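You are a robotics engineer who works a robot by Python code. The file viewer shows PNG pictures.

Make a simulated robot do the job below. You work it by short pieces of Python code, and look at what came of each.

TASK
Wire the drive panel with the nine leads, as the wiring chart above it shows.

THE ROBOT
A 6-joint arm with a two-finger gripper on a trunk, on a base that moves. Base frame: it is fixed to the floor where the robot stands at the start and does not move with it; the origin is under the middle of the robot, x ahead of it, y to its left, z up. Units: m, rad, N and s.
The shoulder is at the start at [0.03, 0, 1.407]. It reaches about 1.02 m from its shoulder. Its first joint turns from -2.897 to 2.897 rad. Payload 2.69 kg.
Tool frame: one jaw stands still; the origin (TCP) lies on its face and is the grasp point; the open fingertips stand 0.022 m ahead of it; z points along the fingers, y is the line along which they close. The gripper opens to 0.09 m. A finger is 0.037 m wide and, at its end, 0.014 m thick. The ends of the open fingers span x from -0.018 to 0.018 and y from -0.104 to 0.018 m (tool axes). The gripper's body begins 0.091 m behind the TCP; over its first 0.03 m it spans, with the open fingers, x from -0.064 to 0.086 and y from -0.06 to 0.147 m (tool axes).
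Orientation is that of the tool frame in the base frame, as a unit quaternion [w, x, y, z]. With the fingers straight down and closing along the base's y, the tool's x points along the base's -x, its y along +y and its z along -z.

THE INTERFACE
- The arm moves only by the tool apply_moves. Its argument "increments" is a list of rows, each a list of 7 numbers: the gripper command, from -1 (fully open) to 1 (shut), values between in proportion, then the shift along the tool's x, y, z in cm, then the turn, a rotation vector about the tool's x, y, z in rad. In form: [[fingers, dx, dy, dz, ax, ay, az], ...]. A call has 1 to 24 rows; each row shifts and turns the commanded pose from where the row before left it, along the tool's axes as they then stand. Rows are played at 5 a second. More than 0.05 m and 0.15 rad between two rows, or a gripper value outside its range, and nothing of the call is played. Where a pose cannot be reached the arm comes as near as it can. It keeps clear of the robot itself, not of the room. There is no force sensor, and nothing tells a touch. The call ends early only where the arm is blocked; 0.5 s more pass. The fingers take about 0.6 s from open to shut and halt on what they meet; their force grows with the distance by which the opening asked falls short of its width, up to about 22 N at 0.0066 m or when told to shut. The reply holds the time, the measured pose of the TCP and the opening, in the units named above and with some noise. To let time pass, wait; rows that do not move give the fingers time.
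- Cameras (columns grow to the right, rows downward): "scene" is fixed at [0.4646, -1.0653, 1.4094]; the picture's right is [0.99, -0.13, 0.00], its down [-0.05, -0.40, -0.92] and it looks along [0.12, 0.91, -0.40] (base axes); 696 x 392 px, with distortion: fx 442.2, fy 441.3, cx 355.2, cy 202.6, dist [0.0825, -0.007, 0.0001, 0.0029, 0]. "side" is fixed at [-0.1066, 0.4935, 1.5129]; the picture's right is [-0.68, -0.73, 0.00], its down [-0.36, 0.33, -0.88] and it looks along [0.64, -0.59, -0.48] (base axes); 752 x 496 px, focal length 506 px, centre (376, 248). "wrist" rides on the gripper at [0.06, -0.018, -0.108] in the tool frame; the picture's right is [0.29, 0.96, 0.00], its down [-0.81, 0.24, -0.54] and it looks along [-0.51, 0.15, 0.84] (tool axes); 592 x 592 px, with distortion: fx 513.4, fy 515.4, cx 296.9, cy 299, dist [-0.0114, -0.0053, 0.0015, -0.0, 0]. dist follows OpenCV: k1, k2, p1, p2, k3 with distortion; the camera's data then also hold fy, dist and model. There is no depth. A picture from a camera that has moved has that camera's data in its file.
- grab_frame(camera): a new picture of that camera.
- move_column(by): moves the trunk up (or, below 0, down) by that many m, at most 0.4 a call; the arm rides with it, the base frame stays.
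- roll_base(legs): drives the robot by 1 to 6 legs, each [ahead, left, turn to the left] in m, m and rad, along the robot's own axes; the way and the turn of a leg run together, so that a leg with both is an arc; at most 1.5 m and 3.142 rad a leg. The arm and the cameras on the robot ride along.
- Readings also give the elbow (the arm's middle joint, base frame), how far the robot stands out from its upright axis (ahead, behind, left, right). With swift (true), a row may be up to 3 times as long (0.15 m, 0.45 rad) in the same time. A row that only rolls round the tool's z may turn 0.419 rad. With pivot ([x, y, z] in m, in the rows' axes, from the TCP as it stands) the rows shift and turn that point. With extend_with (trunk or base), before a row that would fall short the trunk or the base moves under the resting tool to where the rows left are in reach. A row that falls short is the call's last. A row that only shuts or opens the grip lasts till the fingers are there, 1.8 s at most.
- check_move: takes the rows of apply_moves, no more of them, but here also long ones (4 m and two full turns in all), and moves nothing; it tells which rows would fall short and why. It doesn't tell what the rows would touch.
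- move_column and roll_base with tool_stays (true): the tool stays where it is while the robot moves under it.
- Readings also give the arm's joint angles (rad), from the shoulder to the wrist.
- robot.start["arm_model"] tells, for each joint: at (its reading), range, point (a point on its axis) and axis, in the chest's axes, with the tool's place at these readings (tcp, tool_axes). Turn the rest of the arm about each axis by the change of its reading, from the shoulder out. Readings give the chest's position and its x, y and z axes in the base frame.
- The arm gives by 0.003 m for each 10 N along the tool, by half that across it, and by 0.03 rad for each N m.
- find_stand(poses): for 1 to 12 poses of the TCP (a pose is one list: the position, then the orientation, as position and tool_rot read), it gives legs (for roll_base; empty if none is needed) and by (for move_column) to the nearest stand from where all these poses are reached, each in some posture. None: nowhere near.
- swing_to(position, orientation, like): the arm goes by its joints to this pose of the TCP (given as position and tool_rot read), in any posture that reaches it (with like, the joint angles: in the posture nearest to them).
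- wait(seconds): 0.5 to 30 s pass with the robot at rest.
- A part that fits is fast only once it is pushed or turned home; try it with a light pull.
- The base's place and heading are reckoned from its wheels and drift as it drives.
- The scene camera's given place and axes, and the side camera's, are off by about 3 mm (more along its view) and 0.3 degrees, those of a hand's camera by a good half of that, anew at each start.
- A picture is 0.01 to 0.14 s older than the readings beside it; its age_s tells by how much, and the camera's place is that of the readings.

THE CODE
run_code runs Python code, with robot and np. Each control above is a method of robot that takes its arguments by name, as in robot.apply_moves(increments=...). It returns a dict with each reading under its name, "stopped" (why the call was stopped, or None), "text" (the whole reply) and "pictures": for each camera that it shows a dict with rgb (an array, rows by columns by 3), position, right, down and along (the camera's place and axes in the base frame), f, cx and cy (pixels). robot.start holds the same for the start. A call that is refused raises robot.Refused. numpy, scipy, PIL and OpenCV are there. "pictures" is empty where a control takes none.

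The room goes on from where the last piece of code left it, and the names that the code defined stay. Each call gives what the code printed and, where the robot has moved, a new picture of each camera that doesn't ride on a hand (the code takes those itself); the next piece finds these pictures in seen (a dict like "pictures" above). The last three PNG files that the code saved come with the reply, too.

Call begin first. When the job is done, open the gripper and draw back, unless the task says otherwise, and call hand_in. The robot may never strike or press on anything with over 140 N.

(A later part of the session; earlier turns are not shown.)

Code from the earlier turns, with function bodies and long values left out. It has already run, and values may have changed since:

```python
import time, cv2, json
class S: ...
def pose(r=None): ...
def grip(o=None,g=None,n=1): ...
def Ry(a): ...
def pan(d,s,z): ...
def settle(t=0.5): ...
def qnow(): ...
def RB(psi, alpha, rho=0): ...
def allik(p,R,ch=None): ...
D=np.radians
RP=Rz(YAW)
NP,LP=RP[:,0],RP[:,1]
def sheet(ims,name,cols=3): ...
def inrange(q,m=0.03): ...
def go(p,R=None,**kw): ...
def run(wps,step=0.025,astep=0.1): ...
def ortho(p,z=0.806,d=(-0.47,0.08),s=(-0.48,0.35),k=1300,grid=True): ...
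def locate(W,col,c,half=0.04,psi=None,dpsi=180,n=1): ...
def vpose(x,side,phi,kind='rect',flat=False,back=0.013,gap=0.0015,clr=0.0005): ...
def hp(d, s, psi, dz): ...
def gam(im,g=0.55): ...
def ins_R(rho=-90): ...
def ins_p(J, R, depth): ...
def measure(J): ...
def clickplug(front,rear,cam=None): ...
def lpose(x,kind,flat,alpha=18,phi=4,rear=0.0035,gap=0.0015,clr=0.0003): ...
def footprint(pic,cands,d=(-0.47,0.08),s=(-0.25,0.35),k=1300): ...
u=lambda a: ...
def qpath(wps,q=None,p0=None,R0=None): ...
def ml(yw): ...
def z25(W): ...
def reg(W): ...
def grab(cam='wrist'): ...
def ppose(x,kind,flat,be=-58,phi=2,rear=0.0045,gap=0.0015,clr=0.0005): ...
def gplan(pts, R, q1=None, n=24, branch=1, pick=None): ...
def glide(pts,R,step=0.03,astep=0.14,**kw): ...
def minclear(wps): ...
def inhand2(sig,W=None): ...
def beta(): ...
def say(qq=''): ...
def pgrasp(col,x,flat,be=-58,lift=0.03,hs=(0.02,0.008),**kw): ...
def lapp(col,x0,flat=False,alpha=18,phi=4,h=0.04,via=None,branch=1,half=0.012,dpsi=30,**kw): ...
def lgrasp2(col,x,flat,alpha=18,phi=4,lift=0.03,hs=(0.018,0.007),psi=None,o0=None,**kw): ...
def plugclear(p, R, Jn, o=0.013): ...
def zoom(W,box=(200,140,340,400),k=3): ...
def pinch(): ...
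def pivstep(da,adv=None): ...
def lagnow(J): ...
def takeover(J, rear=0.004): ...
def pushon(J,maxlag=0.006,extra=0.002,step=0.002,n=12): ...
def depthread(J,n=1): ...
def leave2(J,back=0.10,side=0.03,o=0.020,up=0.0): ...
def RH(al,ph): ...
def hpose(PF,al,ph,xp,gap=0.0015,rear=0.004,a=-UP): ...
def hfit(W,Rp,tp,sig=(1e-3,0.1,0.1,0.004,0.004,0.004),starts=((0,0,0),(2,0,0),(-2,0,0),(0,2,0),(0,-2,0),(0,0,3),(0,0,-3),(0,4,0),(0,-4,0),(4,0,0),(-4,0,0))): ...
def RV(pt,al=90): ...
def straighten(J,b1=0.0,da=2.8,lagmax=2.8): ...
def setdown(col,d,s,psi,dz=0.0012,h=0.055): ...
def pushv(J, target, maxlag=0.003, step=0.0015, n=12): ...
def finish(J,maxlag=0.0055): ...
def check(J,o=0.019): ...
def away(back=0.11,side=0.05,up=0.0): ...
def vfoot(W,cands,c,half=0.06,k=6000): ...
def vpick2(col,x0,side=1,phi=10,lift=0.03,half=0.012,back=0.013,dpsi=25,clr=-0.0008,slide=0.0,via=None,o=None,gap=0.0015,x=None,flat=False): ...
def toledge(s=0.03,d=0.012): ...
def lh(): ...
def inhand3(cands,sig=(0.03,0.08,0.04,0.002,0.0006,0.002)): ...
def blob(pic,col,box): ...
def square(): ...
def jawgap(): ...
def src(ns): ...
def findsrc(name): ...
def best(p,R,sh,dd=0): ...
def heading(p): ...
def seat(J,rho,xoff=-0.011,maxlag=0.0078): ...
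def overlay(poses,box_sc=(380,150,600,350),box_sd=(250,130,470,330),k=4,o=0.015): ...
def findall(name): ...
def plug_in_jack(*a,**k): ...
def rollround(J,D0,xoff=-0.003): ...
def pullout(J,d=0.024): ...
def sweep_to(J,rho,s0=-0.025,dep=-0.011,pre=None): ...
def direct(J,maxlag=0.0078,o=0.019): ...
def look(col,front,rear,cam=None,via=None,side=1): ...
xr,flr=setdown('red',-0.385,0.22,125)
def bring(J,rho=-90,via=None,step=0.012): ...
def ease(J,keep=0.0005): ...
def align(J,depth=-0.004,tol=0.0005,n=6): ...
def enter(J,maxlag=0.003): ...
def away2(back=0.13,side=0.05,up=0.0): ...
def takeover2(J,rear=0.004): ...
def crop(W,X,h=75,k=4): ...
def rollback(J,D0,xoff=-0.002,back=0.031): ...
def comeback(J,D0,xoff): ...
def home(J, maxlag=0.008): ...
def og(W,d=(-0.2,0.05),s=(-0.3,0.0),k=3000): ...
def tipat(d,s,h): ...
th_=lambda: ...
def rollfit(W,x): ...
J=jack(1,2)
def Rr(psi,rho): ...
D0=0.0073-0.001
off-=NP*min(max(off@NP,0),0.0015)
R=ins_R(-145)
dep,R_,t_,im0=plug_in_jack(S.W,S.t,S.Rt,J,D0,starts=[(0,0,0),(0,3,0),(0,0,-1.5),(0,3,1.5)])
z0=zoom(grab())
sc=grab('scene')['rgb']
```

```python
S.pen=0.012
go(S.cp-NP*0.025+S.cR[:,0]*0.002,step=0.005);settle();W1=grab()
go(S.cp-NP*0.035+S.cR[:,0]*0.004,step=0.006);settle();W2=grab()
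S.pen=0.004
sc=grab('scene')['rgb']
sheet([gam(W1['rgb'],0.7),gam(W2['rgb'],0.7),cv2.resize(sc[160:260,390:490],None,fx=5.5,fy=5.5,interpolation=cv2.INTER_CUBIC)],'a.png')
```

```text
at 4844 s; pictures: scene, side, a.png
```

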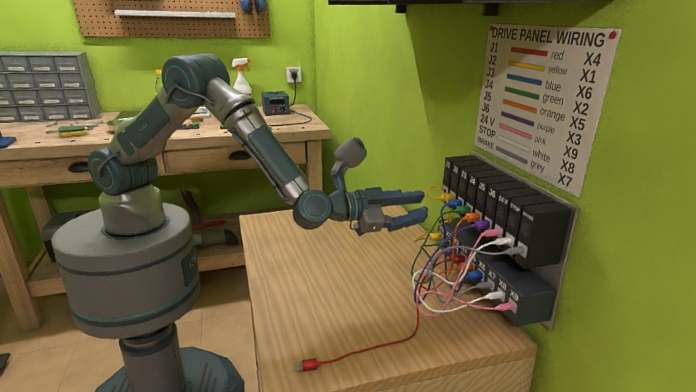

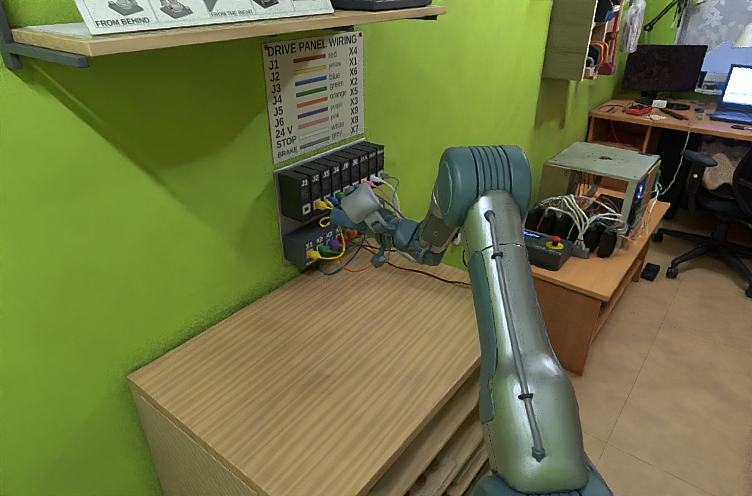

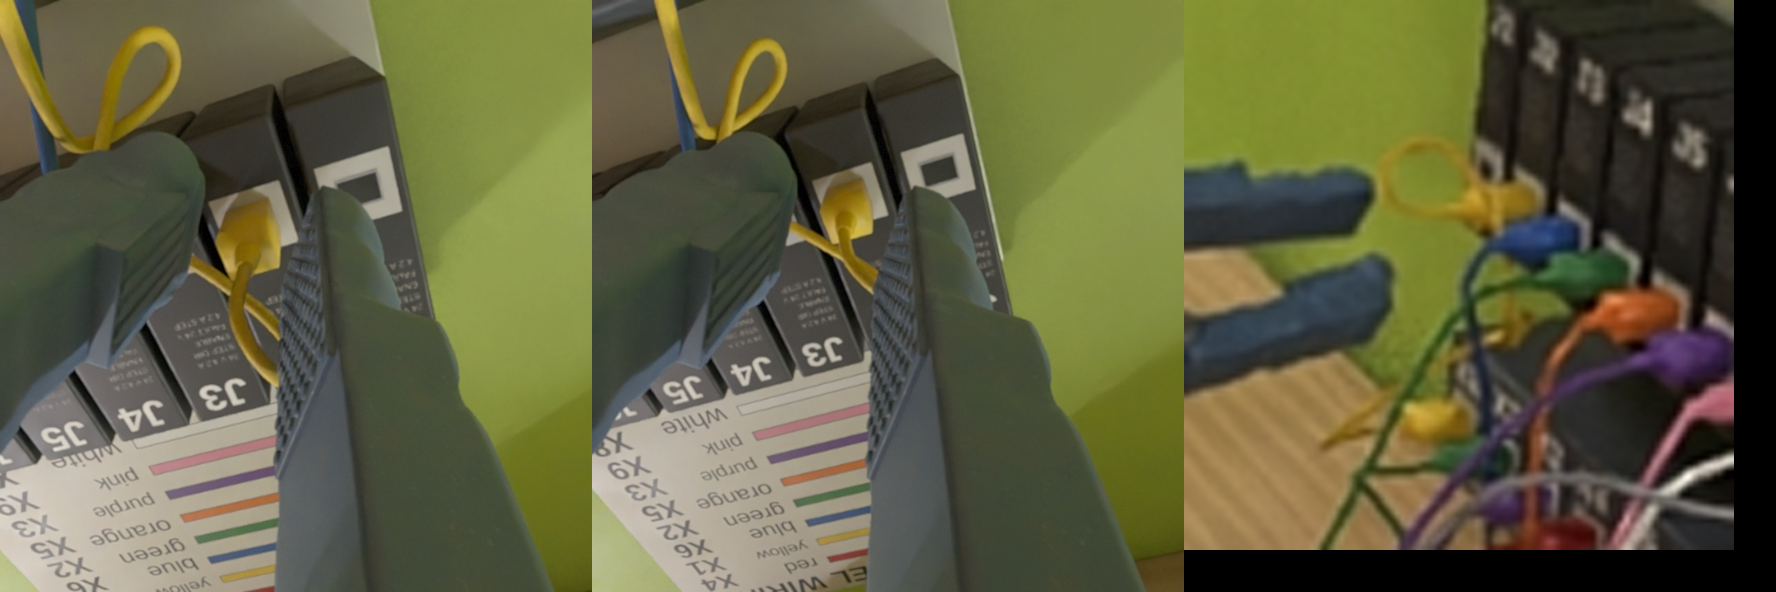

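```python
run([(pan(-0.14,-0.01,1.02),S.cR),(pan(-0.19,-0.04,1.03),RB(D(12),D(10),D(-90))),(pan(-0.22,-0.05,1.03),RB(D(15),D(20),D(-10)))],step=0.02,astep=0.1);settle()
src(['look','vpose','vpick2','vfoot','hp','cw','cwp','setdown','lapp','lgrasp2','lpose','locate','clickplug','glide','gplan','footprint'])
print(xr,qnow())
```

```text
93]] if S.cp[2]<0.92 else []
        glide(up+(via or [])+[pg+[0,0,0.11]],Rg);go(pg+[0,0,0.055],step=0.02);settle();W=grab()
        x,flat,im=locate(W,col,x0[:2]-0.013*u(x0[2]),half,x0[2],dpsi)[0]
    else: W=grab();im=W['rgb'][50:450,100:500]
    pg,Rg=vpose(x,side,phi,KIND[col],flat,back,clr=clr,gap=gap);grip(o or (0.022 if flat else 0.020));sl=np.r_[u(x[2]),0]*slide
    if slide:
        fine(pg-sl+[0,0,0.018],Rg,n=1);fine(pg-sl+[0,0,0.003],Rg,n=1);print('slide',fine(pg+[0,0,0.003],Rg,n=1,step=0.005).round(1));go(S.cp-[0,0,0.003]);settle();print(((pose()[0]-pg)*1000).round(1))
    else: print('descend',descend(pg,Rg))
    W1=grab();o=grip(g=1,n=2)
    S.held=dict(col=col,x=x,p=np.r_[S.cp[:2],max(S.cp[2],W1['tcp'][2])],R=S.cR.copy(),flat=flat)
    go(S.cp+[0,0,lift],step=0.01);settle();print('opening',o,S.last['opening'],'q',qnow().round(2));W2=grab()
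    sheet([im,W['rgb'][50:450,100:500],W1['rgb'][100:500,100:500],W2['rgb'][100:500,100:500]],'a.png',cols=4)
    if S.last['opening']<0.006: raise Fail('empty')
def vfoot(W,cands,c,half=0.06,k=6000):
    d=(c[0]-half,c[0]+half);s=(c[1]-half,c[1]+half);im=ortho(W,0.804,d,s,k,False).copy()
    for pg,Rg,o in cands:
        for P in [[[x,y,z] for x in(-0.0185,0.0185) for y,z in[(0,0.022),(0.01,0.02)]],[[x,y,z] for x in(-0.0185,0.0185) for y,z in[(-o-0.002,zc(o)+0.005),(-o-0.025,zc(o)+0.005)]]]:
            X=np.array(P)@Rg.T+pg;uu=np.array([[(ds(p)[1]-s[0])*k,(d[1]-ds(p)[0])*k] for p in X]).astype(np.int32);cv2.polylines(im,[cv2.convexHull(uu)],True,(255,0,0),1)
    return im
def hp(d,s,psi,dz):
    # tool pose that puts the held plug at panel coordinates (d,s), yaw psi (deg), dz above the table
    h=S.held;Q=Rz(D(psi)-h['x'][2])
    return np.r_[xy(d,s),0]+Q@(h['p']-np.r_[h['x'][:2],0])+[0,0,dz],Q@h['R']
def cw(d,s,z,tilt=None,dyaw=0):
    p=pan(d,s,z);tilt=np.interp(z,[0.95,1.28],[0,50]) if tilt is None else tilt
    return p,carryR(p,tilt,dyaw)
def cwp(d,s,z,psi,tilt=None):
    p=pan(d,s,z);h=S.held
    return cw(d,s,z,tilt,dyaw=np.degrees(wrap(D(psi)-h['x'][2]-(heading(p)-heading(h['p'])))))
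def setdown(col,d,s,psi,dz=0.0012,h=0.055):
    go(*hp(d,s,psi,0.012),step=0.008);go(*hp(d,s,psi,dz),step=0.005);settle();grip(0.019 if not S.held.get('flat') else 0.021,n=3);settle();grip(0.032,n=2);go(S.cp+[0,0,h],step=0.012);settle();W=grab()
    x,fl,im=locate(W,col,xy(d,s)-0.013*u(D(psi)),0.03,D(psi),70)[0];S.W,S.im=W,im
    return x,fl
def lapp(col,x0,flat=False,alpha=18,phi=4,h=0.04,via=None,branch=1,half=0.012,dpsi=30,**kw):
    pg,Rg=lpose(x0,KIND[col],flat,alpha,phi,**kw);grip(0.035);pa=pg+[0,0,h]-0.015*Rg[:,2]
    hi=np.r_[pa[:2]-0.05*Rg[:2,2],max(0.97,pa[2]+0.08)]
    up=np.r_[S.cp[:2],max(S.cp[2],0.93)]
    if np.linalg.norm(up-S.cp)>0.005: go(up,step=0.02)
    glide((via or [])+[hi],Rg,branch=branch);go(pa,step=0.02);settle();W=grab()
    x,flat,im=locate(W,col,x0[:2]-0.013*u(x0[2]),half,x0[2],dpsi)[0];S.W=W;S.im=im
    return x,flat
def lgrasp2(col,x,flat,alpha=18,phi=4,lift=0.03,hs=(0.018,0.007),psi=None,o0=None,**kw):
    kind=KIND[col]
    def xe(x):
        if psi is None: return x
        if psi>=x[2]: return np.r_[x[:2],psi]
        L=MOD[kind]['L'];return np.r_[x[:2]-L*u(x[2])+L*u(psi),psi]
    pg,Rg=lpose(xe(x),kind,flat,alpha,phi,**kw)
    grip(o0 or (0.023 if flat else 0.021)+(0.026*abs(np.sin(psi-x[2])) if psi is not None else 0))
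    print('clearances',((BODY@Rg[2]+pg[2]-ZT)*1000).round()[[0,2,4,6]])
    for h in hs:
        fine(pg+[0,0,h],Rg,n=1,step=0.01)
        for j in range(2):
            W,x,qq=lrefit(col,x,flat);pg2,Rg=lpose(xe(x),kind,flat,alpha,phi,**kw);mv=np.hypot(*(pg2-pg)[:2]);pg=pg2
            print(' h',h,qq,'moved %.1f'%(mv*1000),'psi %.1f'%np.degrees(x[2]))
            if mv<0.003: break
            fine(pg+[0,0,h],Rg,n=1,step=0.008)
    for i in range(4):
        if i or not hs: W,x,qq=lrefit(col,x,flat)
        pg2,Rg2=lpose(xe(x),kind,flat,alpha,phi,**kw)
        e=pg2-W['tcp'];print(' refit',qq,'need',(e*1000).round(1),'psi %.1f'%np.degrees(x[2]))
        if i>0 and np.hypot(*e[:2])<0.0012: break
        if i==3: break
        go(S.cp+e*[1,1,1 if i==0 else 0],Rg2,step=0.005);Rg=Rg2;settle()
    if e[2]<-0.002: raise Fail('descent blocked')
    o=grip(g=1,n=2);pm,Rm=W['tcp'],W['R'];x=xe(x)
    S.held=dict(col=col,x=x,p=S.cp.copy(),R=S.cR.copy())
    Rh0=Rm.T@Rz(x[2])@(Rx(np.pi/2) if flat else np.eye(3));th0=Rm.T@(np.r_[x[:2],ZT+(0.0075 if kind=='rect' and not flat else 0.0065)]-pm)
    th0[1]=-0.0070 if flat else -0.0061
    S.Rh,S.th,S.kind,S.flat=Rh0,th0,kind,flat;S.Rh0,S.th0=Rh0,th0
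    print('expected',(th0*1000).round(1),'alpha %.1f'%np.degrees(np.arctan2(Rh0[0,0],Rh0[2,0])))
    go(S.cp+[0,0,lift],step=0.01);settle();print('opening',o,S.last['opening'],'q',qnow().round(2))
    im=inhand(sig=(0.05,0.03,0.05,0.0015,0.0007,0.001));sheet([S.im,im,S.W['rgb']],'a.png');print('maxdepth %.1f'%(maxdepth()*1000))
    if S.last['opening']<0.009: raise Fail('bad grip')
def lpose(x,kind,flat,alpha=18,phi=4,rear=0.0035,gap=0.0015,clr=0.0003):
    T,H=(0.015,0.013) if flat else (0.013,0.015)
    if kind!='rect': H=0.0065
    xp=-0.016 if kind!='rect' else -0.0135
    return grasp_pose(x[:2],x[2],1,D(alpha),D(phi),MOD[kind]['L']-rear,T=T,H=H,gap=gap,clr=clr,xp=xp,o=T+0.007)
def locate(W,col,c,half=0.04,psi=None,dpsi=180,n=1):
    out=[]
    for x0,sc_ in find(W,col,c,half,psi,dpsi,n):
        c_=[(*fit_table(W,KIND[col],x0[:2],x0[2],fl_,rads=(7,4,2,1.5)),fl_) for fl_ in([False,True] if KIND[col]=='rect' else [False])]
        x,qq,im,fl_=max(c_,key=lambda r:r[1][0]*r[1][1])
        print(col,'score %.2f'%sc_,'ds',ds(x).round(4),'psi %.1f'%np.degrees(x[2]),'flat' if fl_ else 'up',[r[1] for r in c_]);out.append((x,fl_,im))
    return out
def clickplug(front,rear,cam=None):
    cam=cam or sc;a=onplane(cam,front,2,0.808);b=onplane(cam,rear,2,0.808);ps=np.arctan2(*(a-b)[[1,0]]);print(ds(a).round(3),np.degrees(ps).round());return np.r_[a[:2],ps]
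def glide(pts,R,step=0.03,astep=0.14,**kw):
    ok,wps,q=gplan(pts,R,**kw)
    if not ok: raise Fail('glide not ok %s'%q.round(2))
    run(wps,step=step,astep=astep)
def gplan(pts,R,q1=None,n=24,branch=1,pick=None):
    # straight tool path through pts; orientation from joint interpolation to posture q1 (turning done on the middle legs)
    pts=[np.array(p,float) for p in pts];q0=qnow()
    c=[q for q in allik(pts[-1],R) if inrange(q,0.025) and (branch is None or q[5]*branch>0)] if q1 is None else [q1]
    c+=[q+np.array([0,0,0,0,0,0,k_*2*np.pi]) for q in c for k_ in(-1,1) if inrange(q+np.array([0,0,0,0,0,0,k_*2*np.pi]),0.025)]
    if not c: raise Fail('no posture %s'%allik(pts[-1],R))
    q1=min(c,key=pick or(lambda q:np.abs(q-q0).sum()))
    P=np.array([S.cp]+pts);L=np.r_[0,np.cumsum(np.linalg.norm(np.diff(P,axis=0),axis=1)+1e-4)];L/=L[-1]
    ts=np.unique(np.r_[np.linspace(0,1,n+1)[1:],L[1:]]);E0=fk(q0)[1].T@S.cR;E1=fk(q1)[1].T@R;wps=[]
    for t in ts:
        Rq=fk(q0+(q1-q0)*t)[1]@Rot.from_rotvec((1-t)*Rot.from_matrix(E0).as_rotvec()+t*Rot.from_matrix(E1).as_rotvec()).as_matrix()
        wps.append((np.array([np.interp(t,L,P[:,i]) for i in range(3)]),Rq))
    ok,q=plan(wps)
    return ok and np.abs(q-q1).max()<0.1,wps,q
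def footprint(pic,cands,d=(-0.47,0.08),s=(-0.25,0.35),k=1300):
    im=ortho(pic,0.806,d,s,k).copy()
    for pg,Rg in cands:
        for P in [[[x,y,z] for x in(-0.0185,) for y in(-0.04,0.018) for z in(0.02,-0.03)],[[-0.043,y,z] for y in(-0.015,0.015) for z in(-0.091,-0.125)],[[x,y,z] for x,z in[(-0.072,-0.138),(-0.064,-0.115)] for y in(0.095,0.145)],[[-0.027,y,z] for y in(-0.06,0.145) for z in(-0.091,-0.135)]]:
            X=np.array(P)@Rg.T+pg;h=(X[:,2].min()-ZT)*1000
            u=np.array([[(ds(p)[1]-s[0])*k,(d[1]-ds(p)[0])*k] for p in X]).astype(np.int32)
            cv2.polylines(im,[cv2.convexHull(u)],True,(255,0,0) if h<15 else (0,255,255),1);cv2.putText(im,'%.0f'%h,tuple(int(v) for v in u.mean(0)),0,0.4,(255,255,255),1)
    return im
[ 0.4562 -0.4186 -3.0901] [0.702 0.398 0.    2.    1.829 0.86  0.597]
at 4851 s; pictures: scene, side
```

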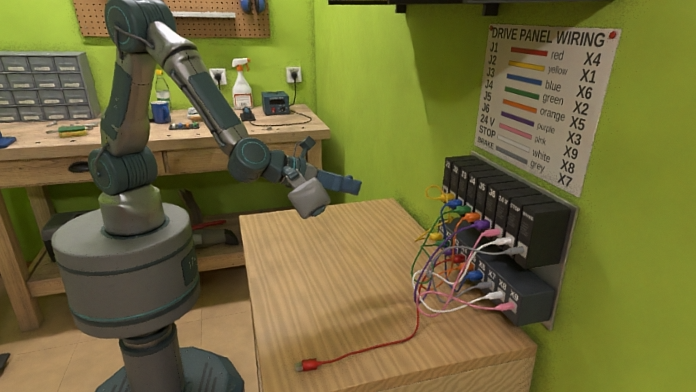

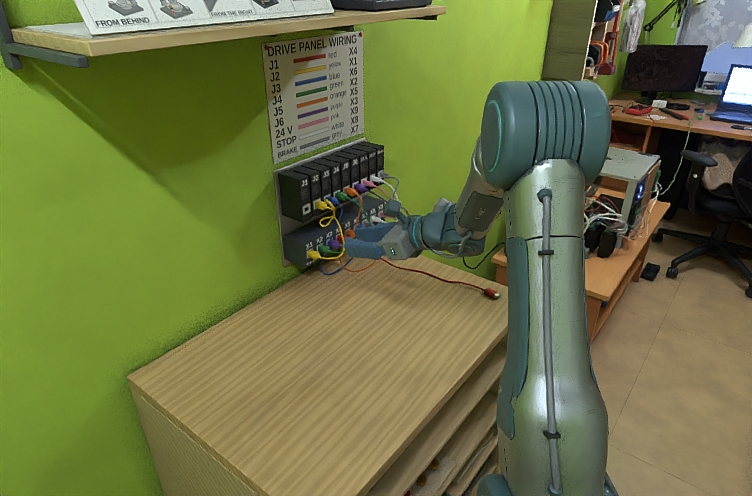

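```python
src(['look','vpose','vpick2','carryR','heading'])
for side in(1,-1):
    for phi in(8,):
        pg,Rg=vpose(xr,side,phi,'rect',True,0.008)
        for dz in(0,0.055,0.11):
            print(side,dz,[q.round(2) for q in allik(pg+[0,0,dz],Rg) if inrange(q,0.02)])
sc=grab('scene');sd=grab('side')
sheet([ortho(sc,0.806,(-0.47,0.08),(-0.25,0.35),1300),cv2.resize(sc['rgb'][170:392,280:570],None,fx=3.2,fy=3.2,interpolation=cv2.INTER_CUBIC)],'a.png')
```

```text
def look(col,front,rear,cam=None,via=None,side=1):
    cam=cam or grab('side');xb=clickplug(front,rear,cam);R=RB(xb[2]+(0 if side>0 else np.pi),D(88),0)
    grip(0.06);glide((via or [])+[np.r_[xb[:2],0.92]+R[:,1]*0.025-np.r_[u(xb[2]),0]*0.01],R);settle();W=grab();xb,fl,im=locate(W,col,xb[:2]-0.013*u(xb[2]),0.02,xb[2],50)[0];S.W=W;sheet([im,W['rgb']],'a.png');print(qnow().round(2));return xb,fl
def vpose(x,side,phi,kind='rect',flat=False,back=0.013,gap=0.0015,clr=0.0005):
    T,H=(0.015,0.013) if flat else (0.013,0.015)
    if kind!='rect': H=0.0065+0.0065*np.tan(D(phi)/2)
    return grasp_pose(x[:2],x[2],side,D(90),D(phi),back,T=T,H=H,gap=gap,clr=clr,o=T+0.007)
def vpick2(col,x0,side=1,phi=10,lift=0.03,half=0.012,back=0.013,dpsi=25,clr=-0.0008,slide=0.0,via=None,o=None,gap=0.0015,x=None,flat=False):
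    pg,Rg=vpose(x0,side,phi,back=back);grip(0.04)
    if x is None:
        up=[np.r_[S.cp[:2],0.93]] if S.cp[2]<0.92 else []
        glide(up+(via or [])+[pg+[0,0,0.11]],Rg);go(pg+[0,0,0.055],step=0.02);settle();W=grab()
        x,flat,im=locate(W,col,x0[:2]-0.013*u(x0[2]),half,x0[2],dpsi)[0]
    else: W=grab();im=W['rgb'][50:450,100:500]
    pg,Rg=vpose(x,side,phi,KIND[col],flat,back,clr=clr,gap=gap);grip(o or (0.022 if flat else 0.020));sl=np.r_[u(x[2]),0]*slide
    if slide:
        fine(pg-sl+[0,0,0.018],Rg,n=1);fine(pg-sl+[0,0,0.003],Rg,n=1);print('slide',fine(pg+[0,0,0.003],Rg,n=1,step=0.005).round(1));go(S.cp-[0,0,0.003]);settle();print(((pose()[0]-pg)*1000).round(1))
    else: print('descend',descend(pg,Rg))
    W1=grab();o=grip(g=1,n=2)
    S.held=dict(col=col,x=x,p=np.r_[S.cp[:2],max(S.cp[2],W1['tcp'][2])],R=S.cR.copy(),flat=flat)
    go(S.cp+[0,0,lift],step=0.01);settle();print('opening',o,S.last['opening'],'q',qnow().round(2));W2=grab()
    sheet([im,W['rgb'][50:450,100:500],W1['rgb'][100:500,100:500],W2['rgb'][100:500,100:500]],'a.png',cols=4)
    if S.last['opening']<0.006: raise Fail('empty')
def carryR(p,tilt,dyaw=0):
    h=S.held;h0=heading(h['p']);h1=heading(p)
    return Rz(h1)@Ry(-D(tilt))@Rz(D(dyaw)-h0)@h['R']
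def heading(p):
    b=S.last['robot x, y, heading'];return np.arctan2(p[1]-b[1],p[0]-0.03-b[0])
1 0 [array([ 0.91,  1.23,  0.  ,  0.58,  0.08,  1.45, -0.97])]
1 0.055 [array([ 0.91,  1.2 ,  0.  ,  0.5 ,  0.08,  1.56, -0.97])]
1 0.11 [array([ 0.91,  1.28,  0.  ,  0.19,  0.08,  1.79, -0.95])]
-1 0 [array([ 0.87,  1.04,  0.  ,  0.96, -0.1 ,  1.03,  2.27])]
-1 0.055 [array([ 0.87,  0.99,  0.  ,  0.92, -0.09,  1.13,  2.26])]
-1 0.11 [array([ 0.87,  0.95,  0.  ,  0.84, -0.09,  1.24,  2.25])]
at 4851 s; pictures: a.png
```

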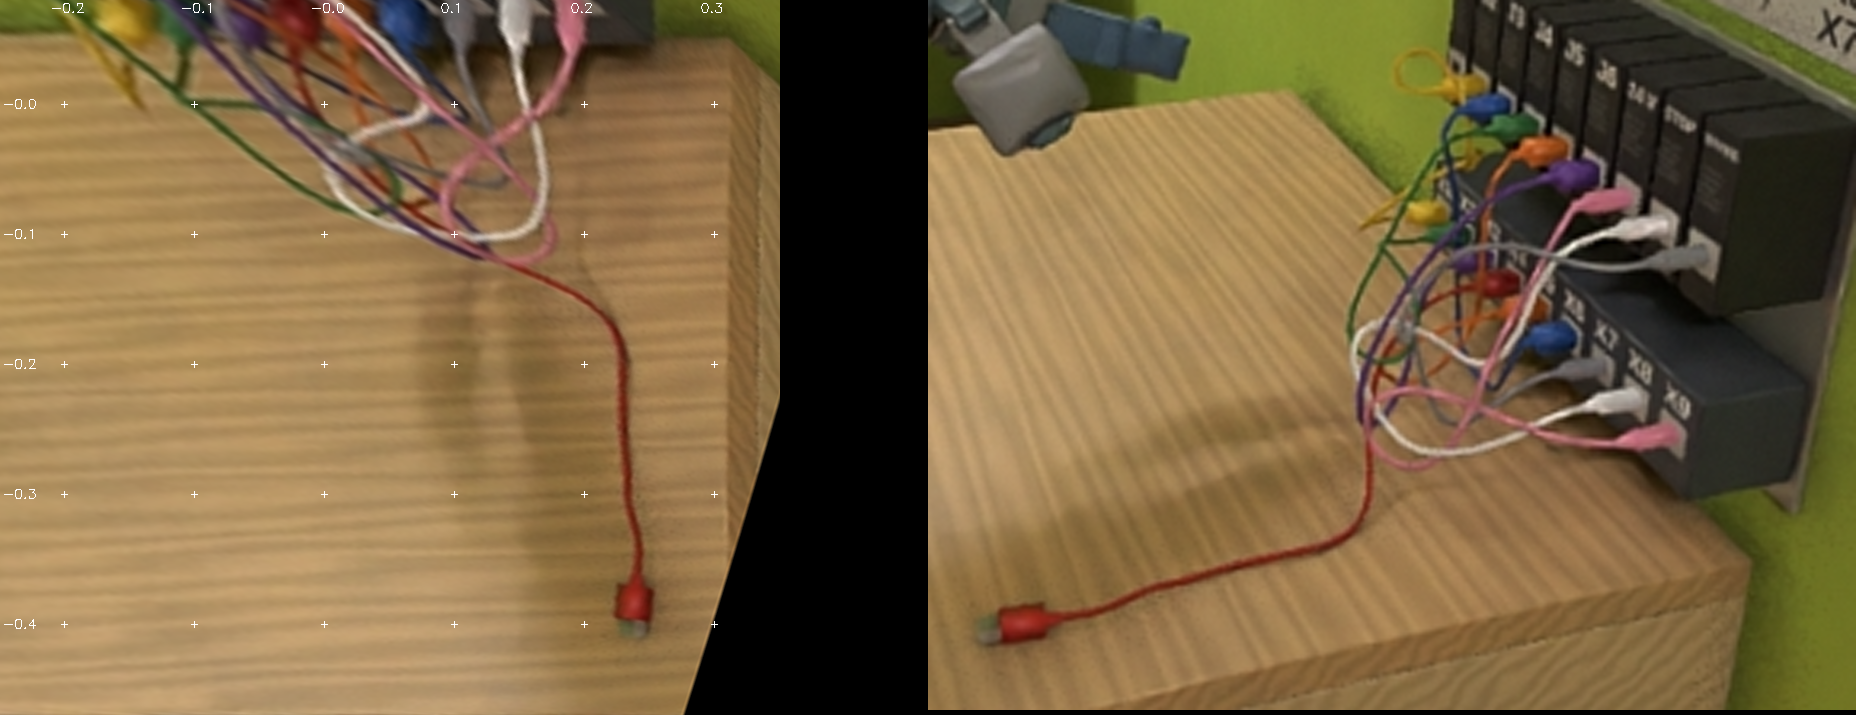

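```python
S.cp=pose()[0].copy()
pg,Rg=vpose(xr,1,8,back=0.008);grip(0.04)
glide([pan(-0.30,0.03,1.0),pan(-0.37,0.15,0.93),pg+[0,0,0.075]],Rg);go(pg+[0,0,0.055],step=0.02);settle();W=grab()
x,fl,im=locate(W,'red',xr[:2]-0.013*u(xr[2]),0.02,xr[2],30)[0]
print(qnow().round(2));sheet([im,W['rgb']],'a.png')
```

```text
red score 0.93 ds [-0.3949  0.2387] psi -174.5 flat [(54, 0.35), (112, 0.71)]
[ 0.92  1.15  0.    0.58  0.08  1.53 -0.96]
at 4860 s; pictures: scene, side, a.png
```

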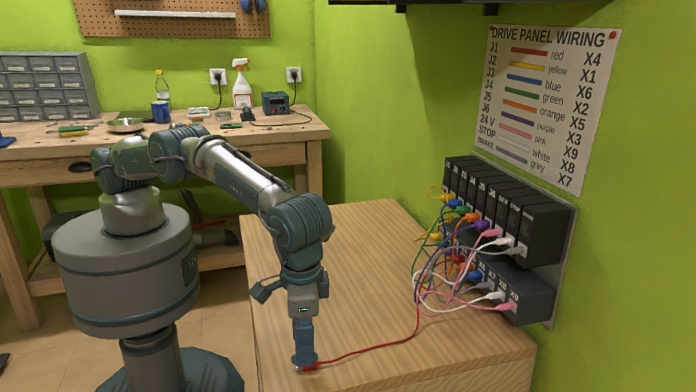

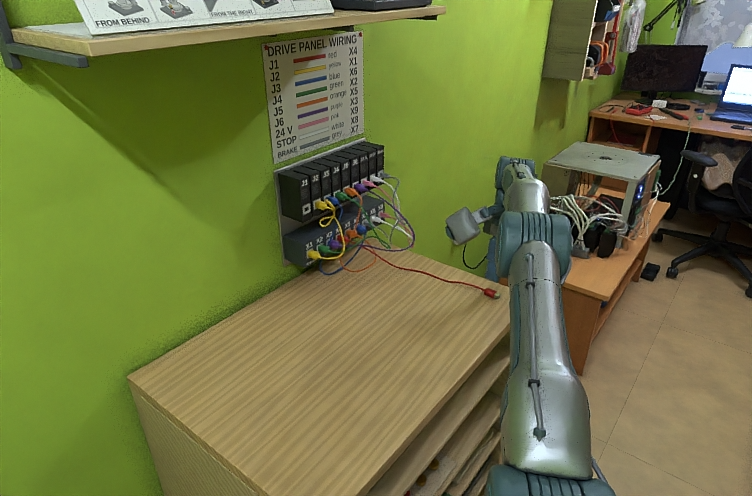

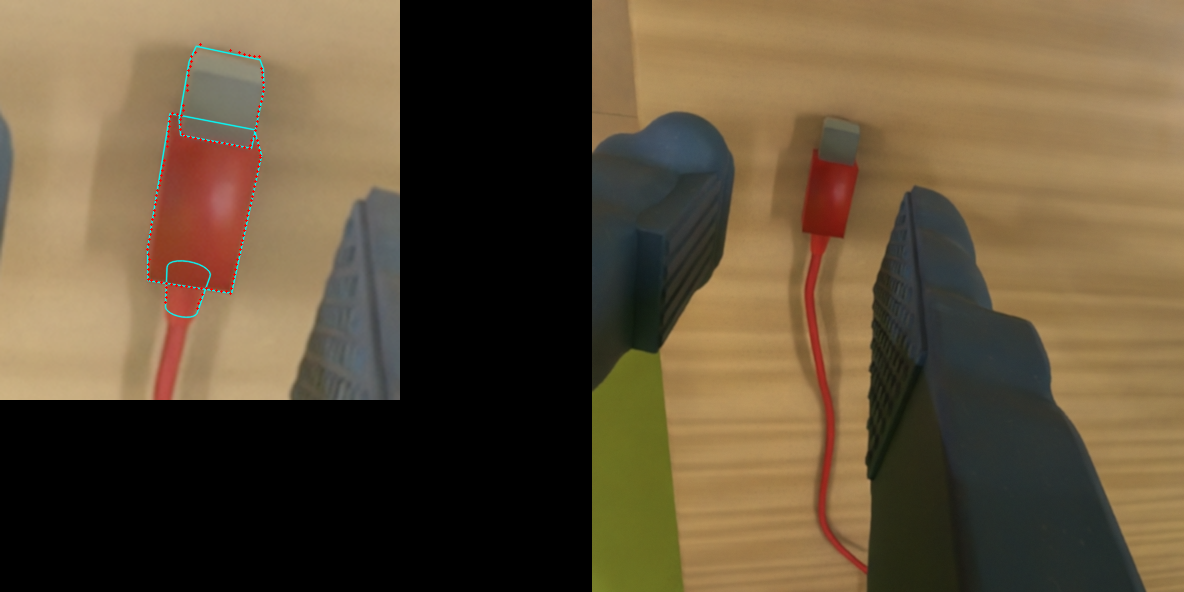

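```python
vpick2('red',x,1,phi=8,back=0.008,clr=0.0003,lift=0.02,x=x,flat=True)
wps=[hp(-0.39,0.17,165,0.02),hp(-0.37,0.08,140,0.02),hp(-0.33,-0.01,115,0.02),hp(-0.27,-0.08,85,0.02),hp(-0.21,-0.11,55,0.02),hp(-0.17,-0.115,25,0.02)]
qpath(wps)
```

```text
descend [-0.9 -1.3 -0.3]
opening 0.0137 0.0137 q [ 0.91  1.2   0.    0.56  0.07  1.51 -1.  ]
True [-0.377  0.169  0.843] [ 0.87  0.96  0.    1.07  0.12  1.2  -0.65] elbow [-0.57 -0.11  1.21] wrist [-0.39  0.2   1.08]
True [-0.358  0.084  0.843] [ 0.78  0.77  0.    1.44  0.17  0.95 -0.18] elbow [-0.57 -0.16  1.27] wrist [-0.38  0.11  1.08]
True [-0.321 -0.001  0.843] [0.64 0.65 0.   1.67 0.18 0.76 0.37] elbow [-0.56 -0.21  1.31] wrist [-0.35  0.01  1.08]
True [-0.266 -0.068  0.843] [0.47 0.62 0.   1.73 0.08 0.66 1.13] elbow [-0.53 -0.25  1.31] wrist [-0.3  -0.08  1.08]
True [-0.213 -0.098  0.843] [ 0.35  0.67  0.    1.63 -0.06  0.71  1.88] elbow [-0.5  -0.27  1.3 ] wrist [-0.24 -0.12  1.08]
True [-0.179 -0.106  0.843] [ 0.28  0.75  0.    1.48 -0.14  0.82  2.52] elbow [-0.47 -0.28  1.28] wrist [-0.19 -0.14  1.08]
at 4869 s; pictures: scene, side, a.png
```

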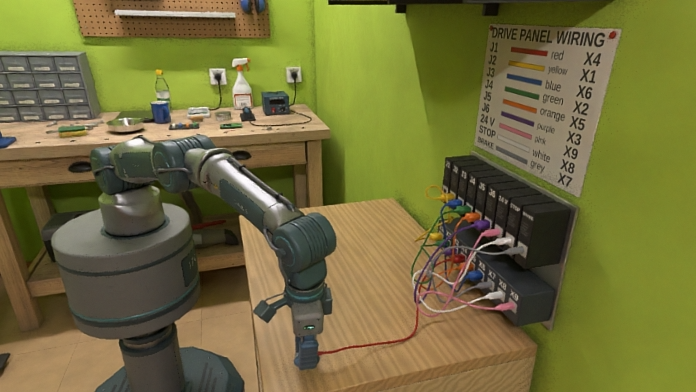

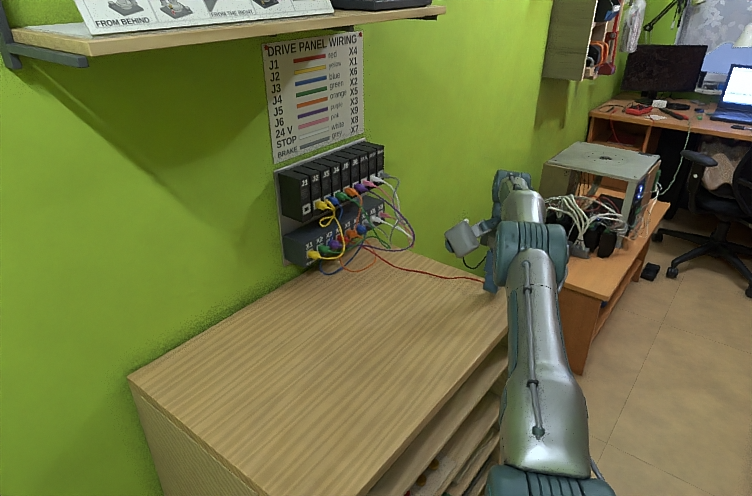

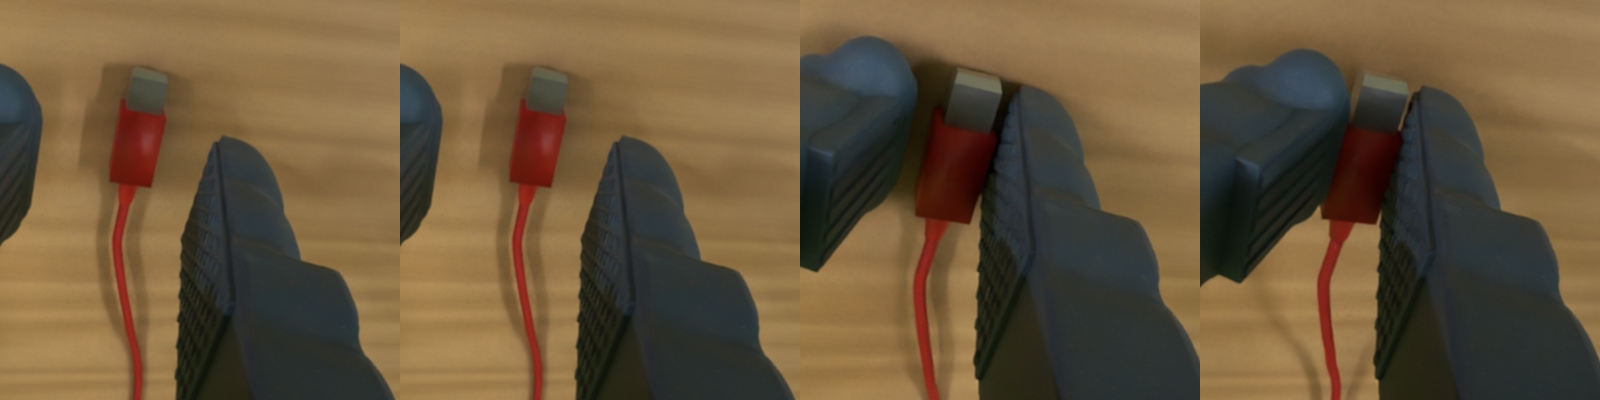

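```python
wps=[hp(-0.39,0.17,165,0.02),hp(-0.37,0.08,140,0.02),hp(-0.335,-0.01,115,0.02),hp(-0.28,-0.085,85,0.02)]
run(wps,step=0.015,astep=0.09);settle();print(S.last['opening'])
sc=grab('scene');W=grab()
sheet([ortho(sc,0.806,(-0.47,0.08),(-0.3,0.35),1100),W['rgb']],'a.png')
```

```text
0.0137
at 4875 s; pictures: scene, side, a.png
```

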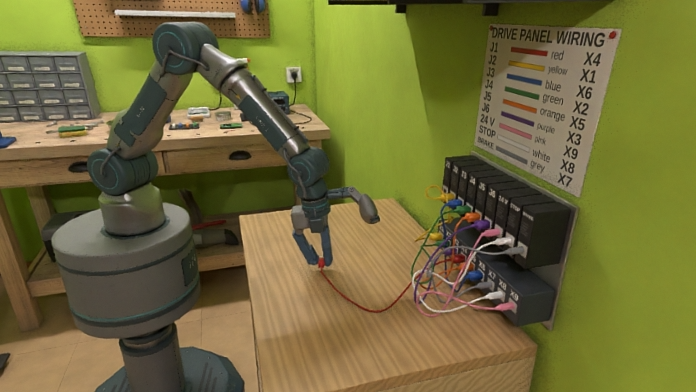

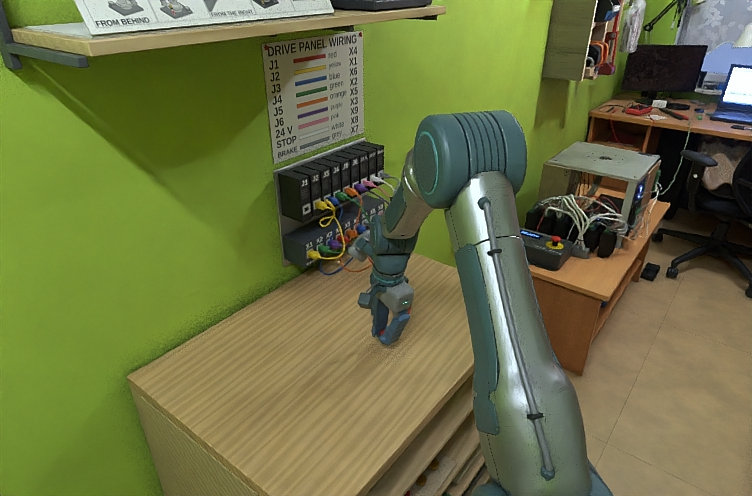

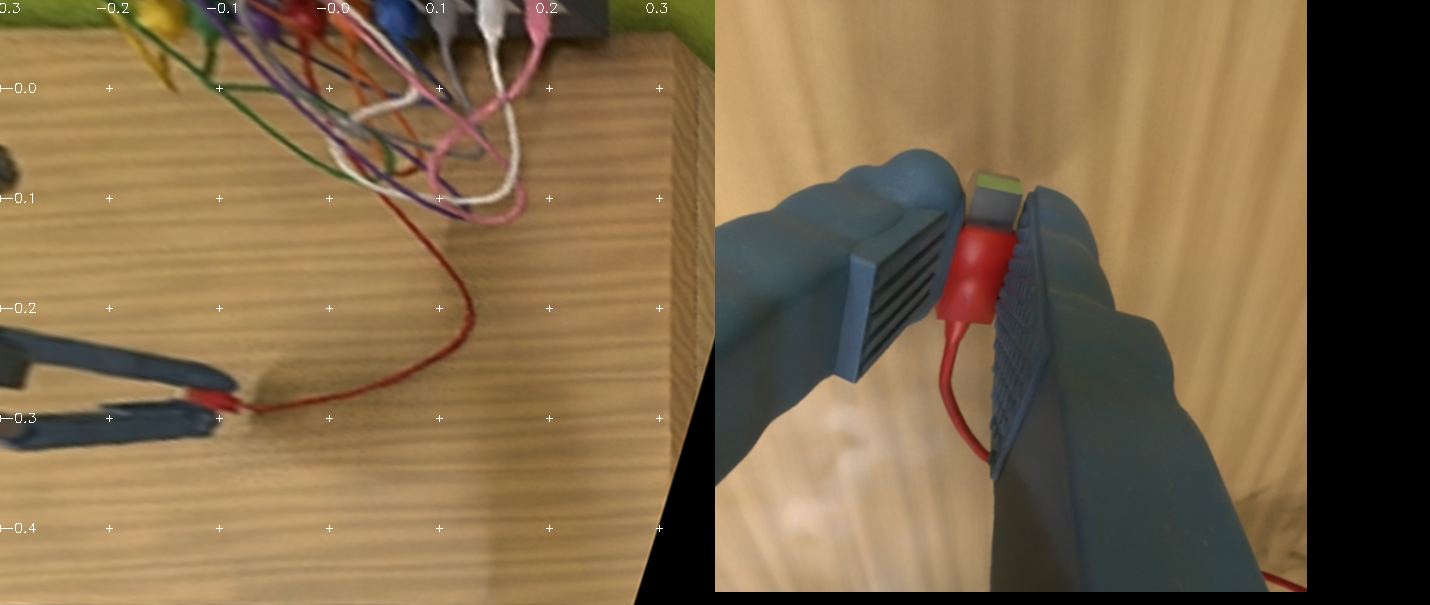

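```python
run([hp(-0.23,-0.125,55,0.02),hp(-0.185,-0.13,20,0.018),hp(-0.17,-0.115,8,0.015)],step=0.012,astep=0.08);settle();print(S.last['opening'],qnow().round(2))
W0=grab()
run([hp(-0.175,-0.125,35,0.015)],step=0.012,astep=0.08);settle();W1=grab()
x,fl=setdown('red',-0.175,-0.125,35)
sheet([W0['rgb'][50:550,100:500],W1['rgb'][50:550,100:500],S.im,S.W['rgb']],'a.png')
```

```text
0.0137 [ 0.27  0.76  0.    1.47 -0.17  0.88  2.84]
red score 0.52 ds [-0.1937 -0.1228] psi 57.4 up [(31, 0.21), (25, 0.16)]
at 4888 s; pictures: scene, side, a.png
```

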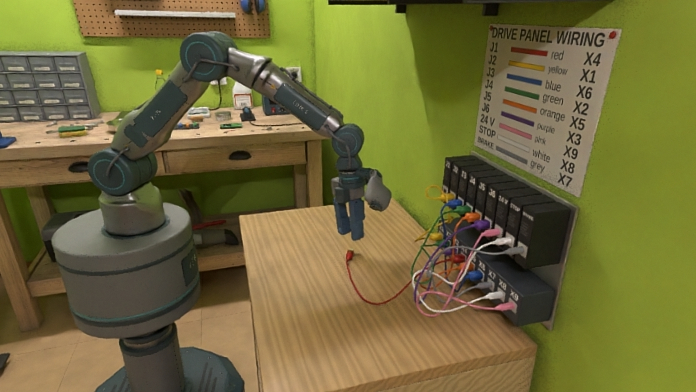

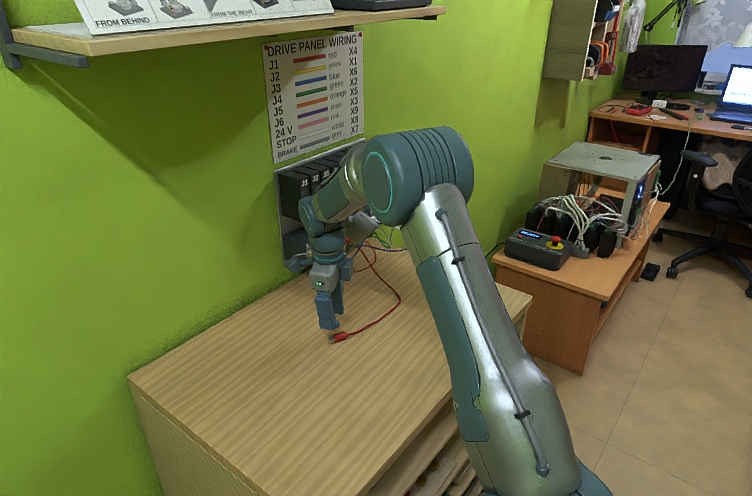

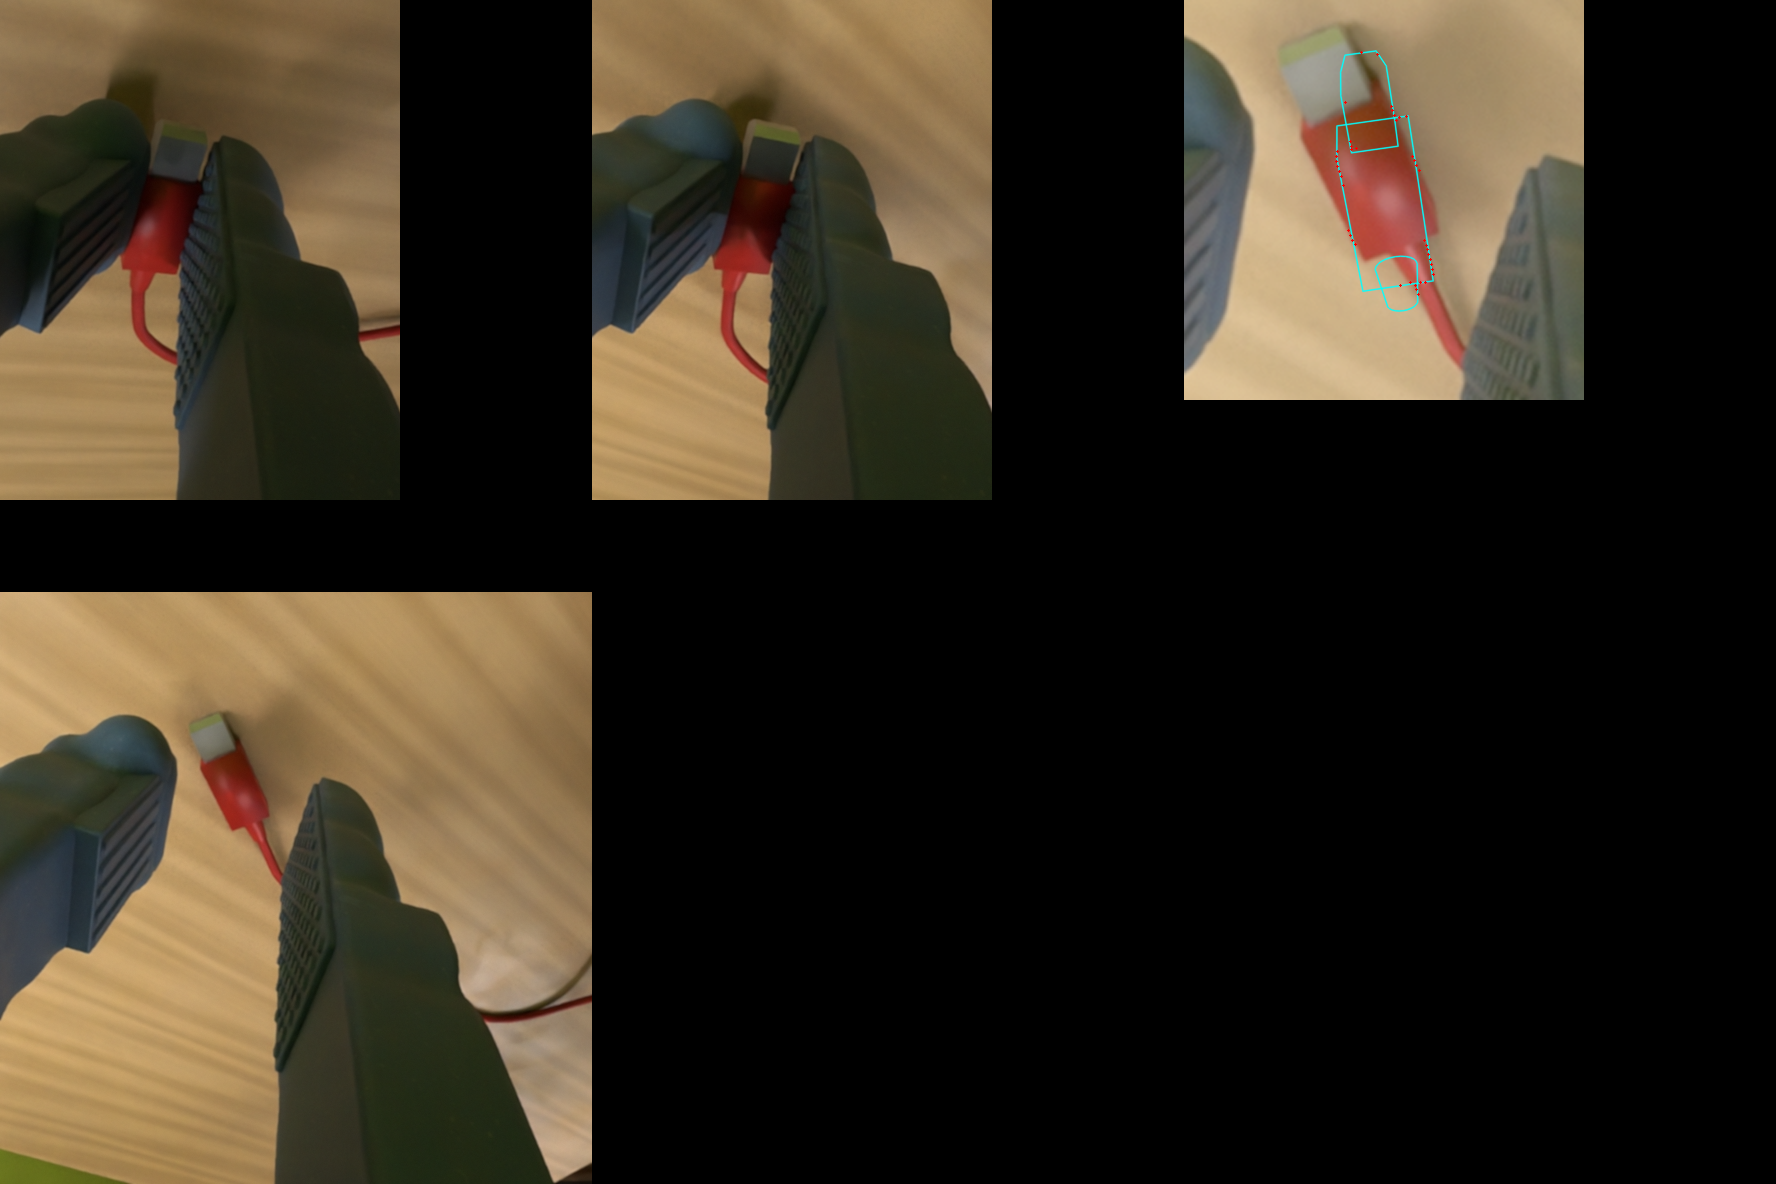

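```python
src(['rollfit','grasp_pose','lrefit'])
W=S.W
x0=clickplug((219,163),(252,228),W)
try:
    r=rollfit(W,x0);print(type(r),len(r))
except Exception as ex: print(ex)
```

```text
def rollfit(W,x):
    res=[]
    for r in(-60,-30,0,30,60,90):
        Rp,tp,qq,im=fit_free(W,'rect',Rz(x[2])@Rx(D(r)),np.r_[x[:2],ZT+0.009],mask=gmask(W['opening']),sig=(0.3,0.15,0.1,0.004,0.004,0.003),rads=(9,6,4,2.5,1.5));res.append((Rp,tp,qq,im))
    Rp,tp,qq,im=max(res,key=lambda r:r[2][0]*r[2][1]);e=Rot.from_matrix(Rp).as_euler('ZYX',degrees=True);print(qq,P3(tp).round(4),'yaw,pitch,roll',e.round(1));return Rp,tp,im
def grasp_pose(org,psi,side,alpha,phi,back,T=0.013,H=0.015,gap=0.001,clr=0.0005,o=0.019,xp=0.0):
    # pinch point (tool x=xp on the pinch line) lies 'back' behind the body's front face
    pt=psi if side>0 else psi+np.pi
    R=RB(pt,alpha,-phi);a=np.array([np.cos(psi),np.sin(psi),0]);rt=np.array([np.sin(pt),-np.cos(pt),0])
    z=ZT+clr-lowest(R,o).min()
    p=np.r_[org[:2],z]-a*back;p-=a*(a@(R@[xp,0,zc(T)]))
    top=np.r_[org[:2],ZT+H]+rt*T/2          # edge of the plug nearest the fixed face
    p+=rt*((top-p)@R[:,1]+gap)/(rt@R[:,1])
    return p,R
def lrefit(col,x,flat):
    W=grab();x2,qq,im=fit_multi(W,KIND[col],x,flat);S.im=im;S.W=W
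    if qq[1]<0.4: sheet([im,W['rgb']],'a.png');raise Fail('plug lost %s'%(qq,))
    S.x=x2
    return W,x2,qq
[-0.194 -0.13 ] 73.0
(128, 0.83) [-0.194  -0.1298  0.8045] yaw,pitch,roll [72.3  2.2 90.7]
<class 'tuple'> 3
at 4888 s; pictures: none, as the robot has not moved
```

```python
x,fl,im=locate(W,'red',x0[:2]-0.013*u(x0[2]),0.02,x0[2],20)[0]
c=[]
for ps in(72,62,52):
    L=0.026;xe=np.r_[x[:2]-L*u(x[2])+L*u(D(ps)),D(ps)]
    pg,Rg=lpose(xe,'rect',True,17,4);c.append((pg,Rg));print(ps,[q.round(2) for q in allik(pg,Rg) if inrange(q,0.0)])
sc=grab('scene');sd=grab('side')
sheet([footprint(sc,c),footprint(sd,c)],'a.png')
```

```text
red score 0.50 ds [-0.1933 -0.1302] psi 71.8 flat [(55, 0.37), (109, 0.7)]
72 [array([ 0.68,  1.14,  0.  ,  1.24, -2.02, -1.58, -2.52]), array([0.68, 1.14, 0.  , 1.24, 1.12, 1.58, 0.63])]
62 [array([ 0.7 ,  1.07,  0.  ,  1.42, -1.9 , -1.45, -2.57]), array([0.7 , 1.07, 0.  , 1.42, 1.24, 1.45, 0.57])]
52 [array([ 0.71,  1.01,  0.  ,  1.58, -1.75, -1.33, -2.64]), array([0.71, 1.01, 0.  , 1.58, 1.39, 1.33, 0.5 ])]
at 4888 s; pictures: a.png
```

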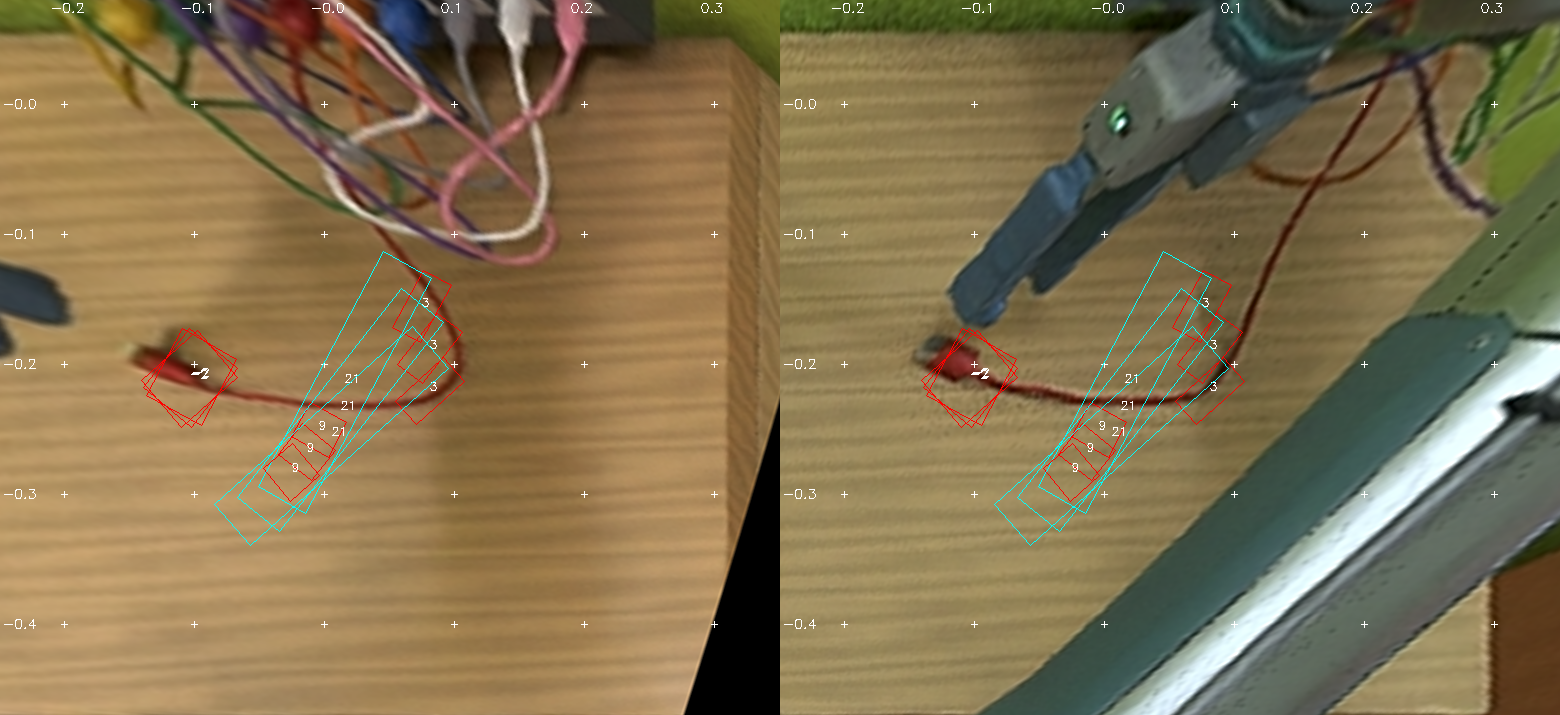

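```python
xe=np.r_[x[:2]-0.026*u(x[2])+0.026*u(D(57)),D(57)]
S.cp=pose()[0].copy()
go(pan(-0.23,-0.15,0.95),step=0.02)
x,fl=lapp('red',xe,True,alpha=18,phi=5,via=[pan(-0.28,-0.15,1.0)],half=0.015,dpsi=30)
print(qnow().round(2));sheet([S.im,S.W['rgb']],'a.png')
```

```text
red score 0.91 ds [-0.1942 -0.1296] psi 72.1 flat [(56, 0.44), (109, 0.82)]
[0.73 0.93 0.   1.55 1.28 1.4  0.59]
at 4898 s; pictures: scene, side, a.png
```

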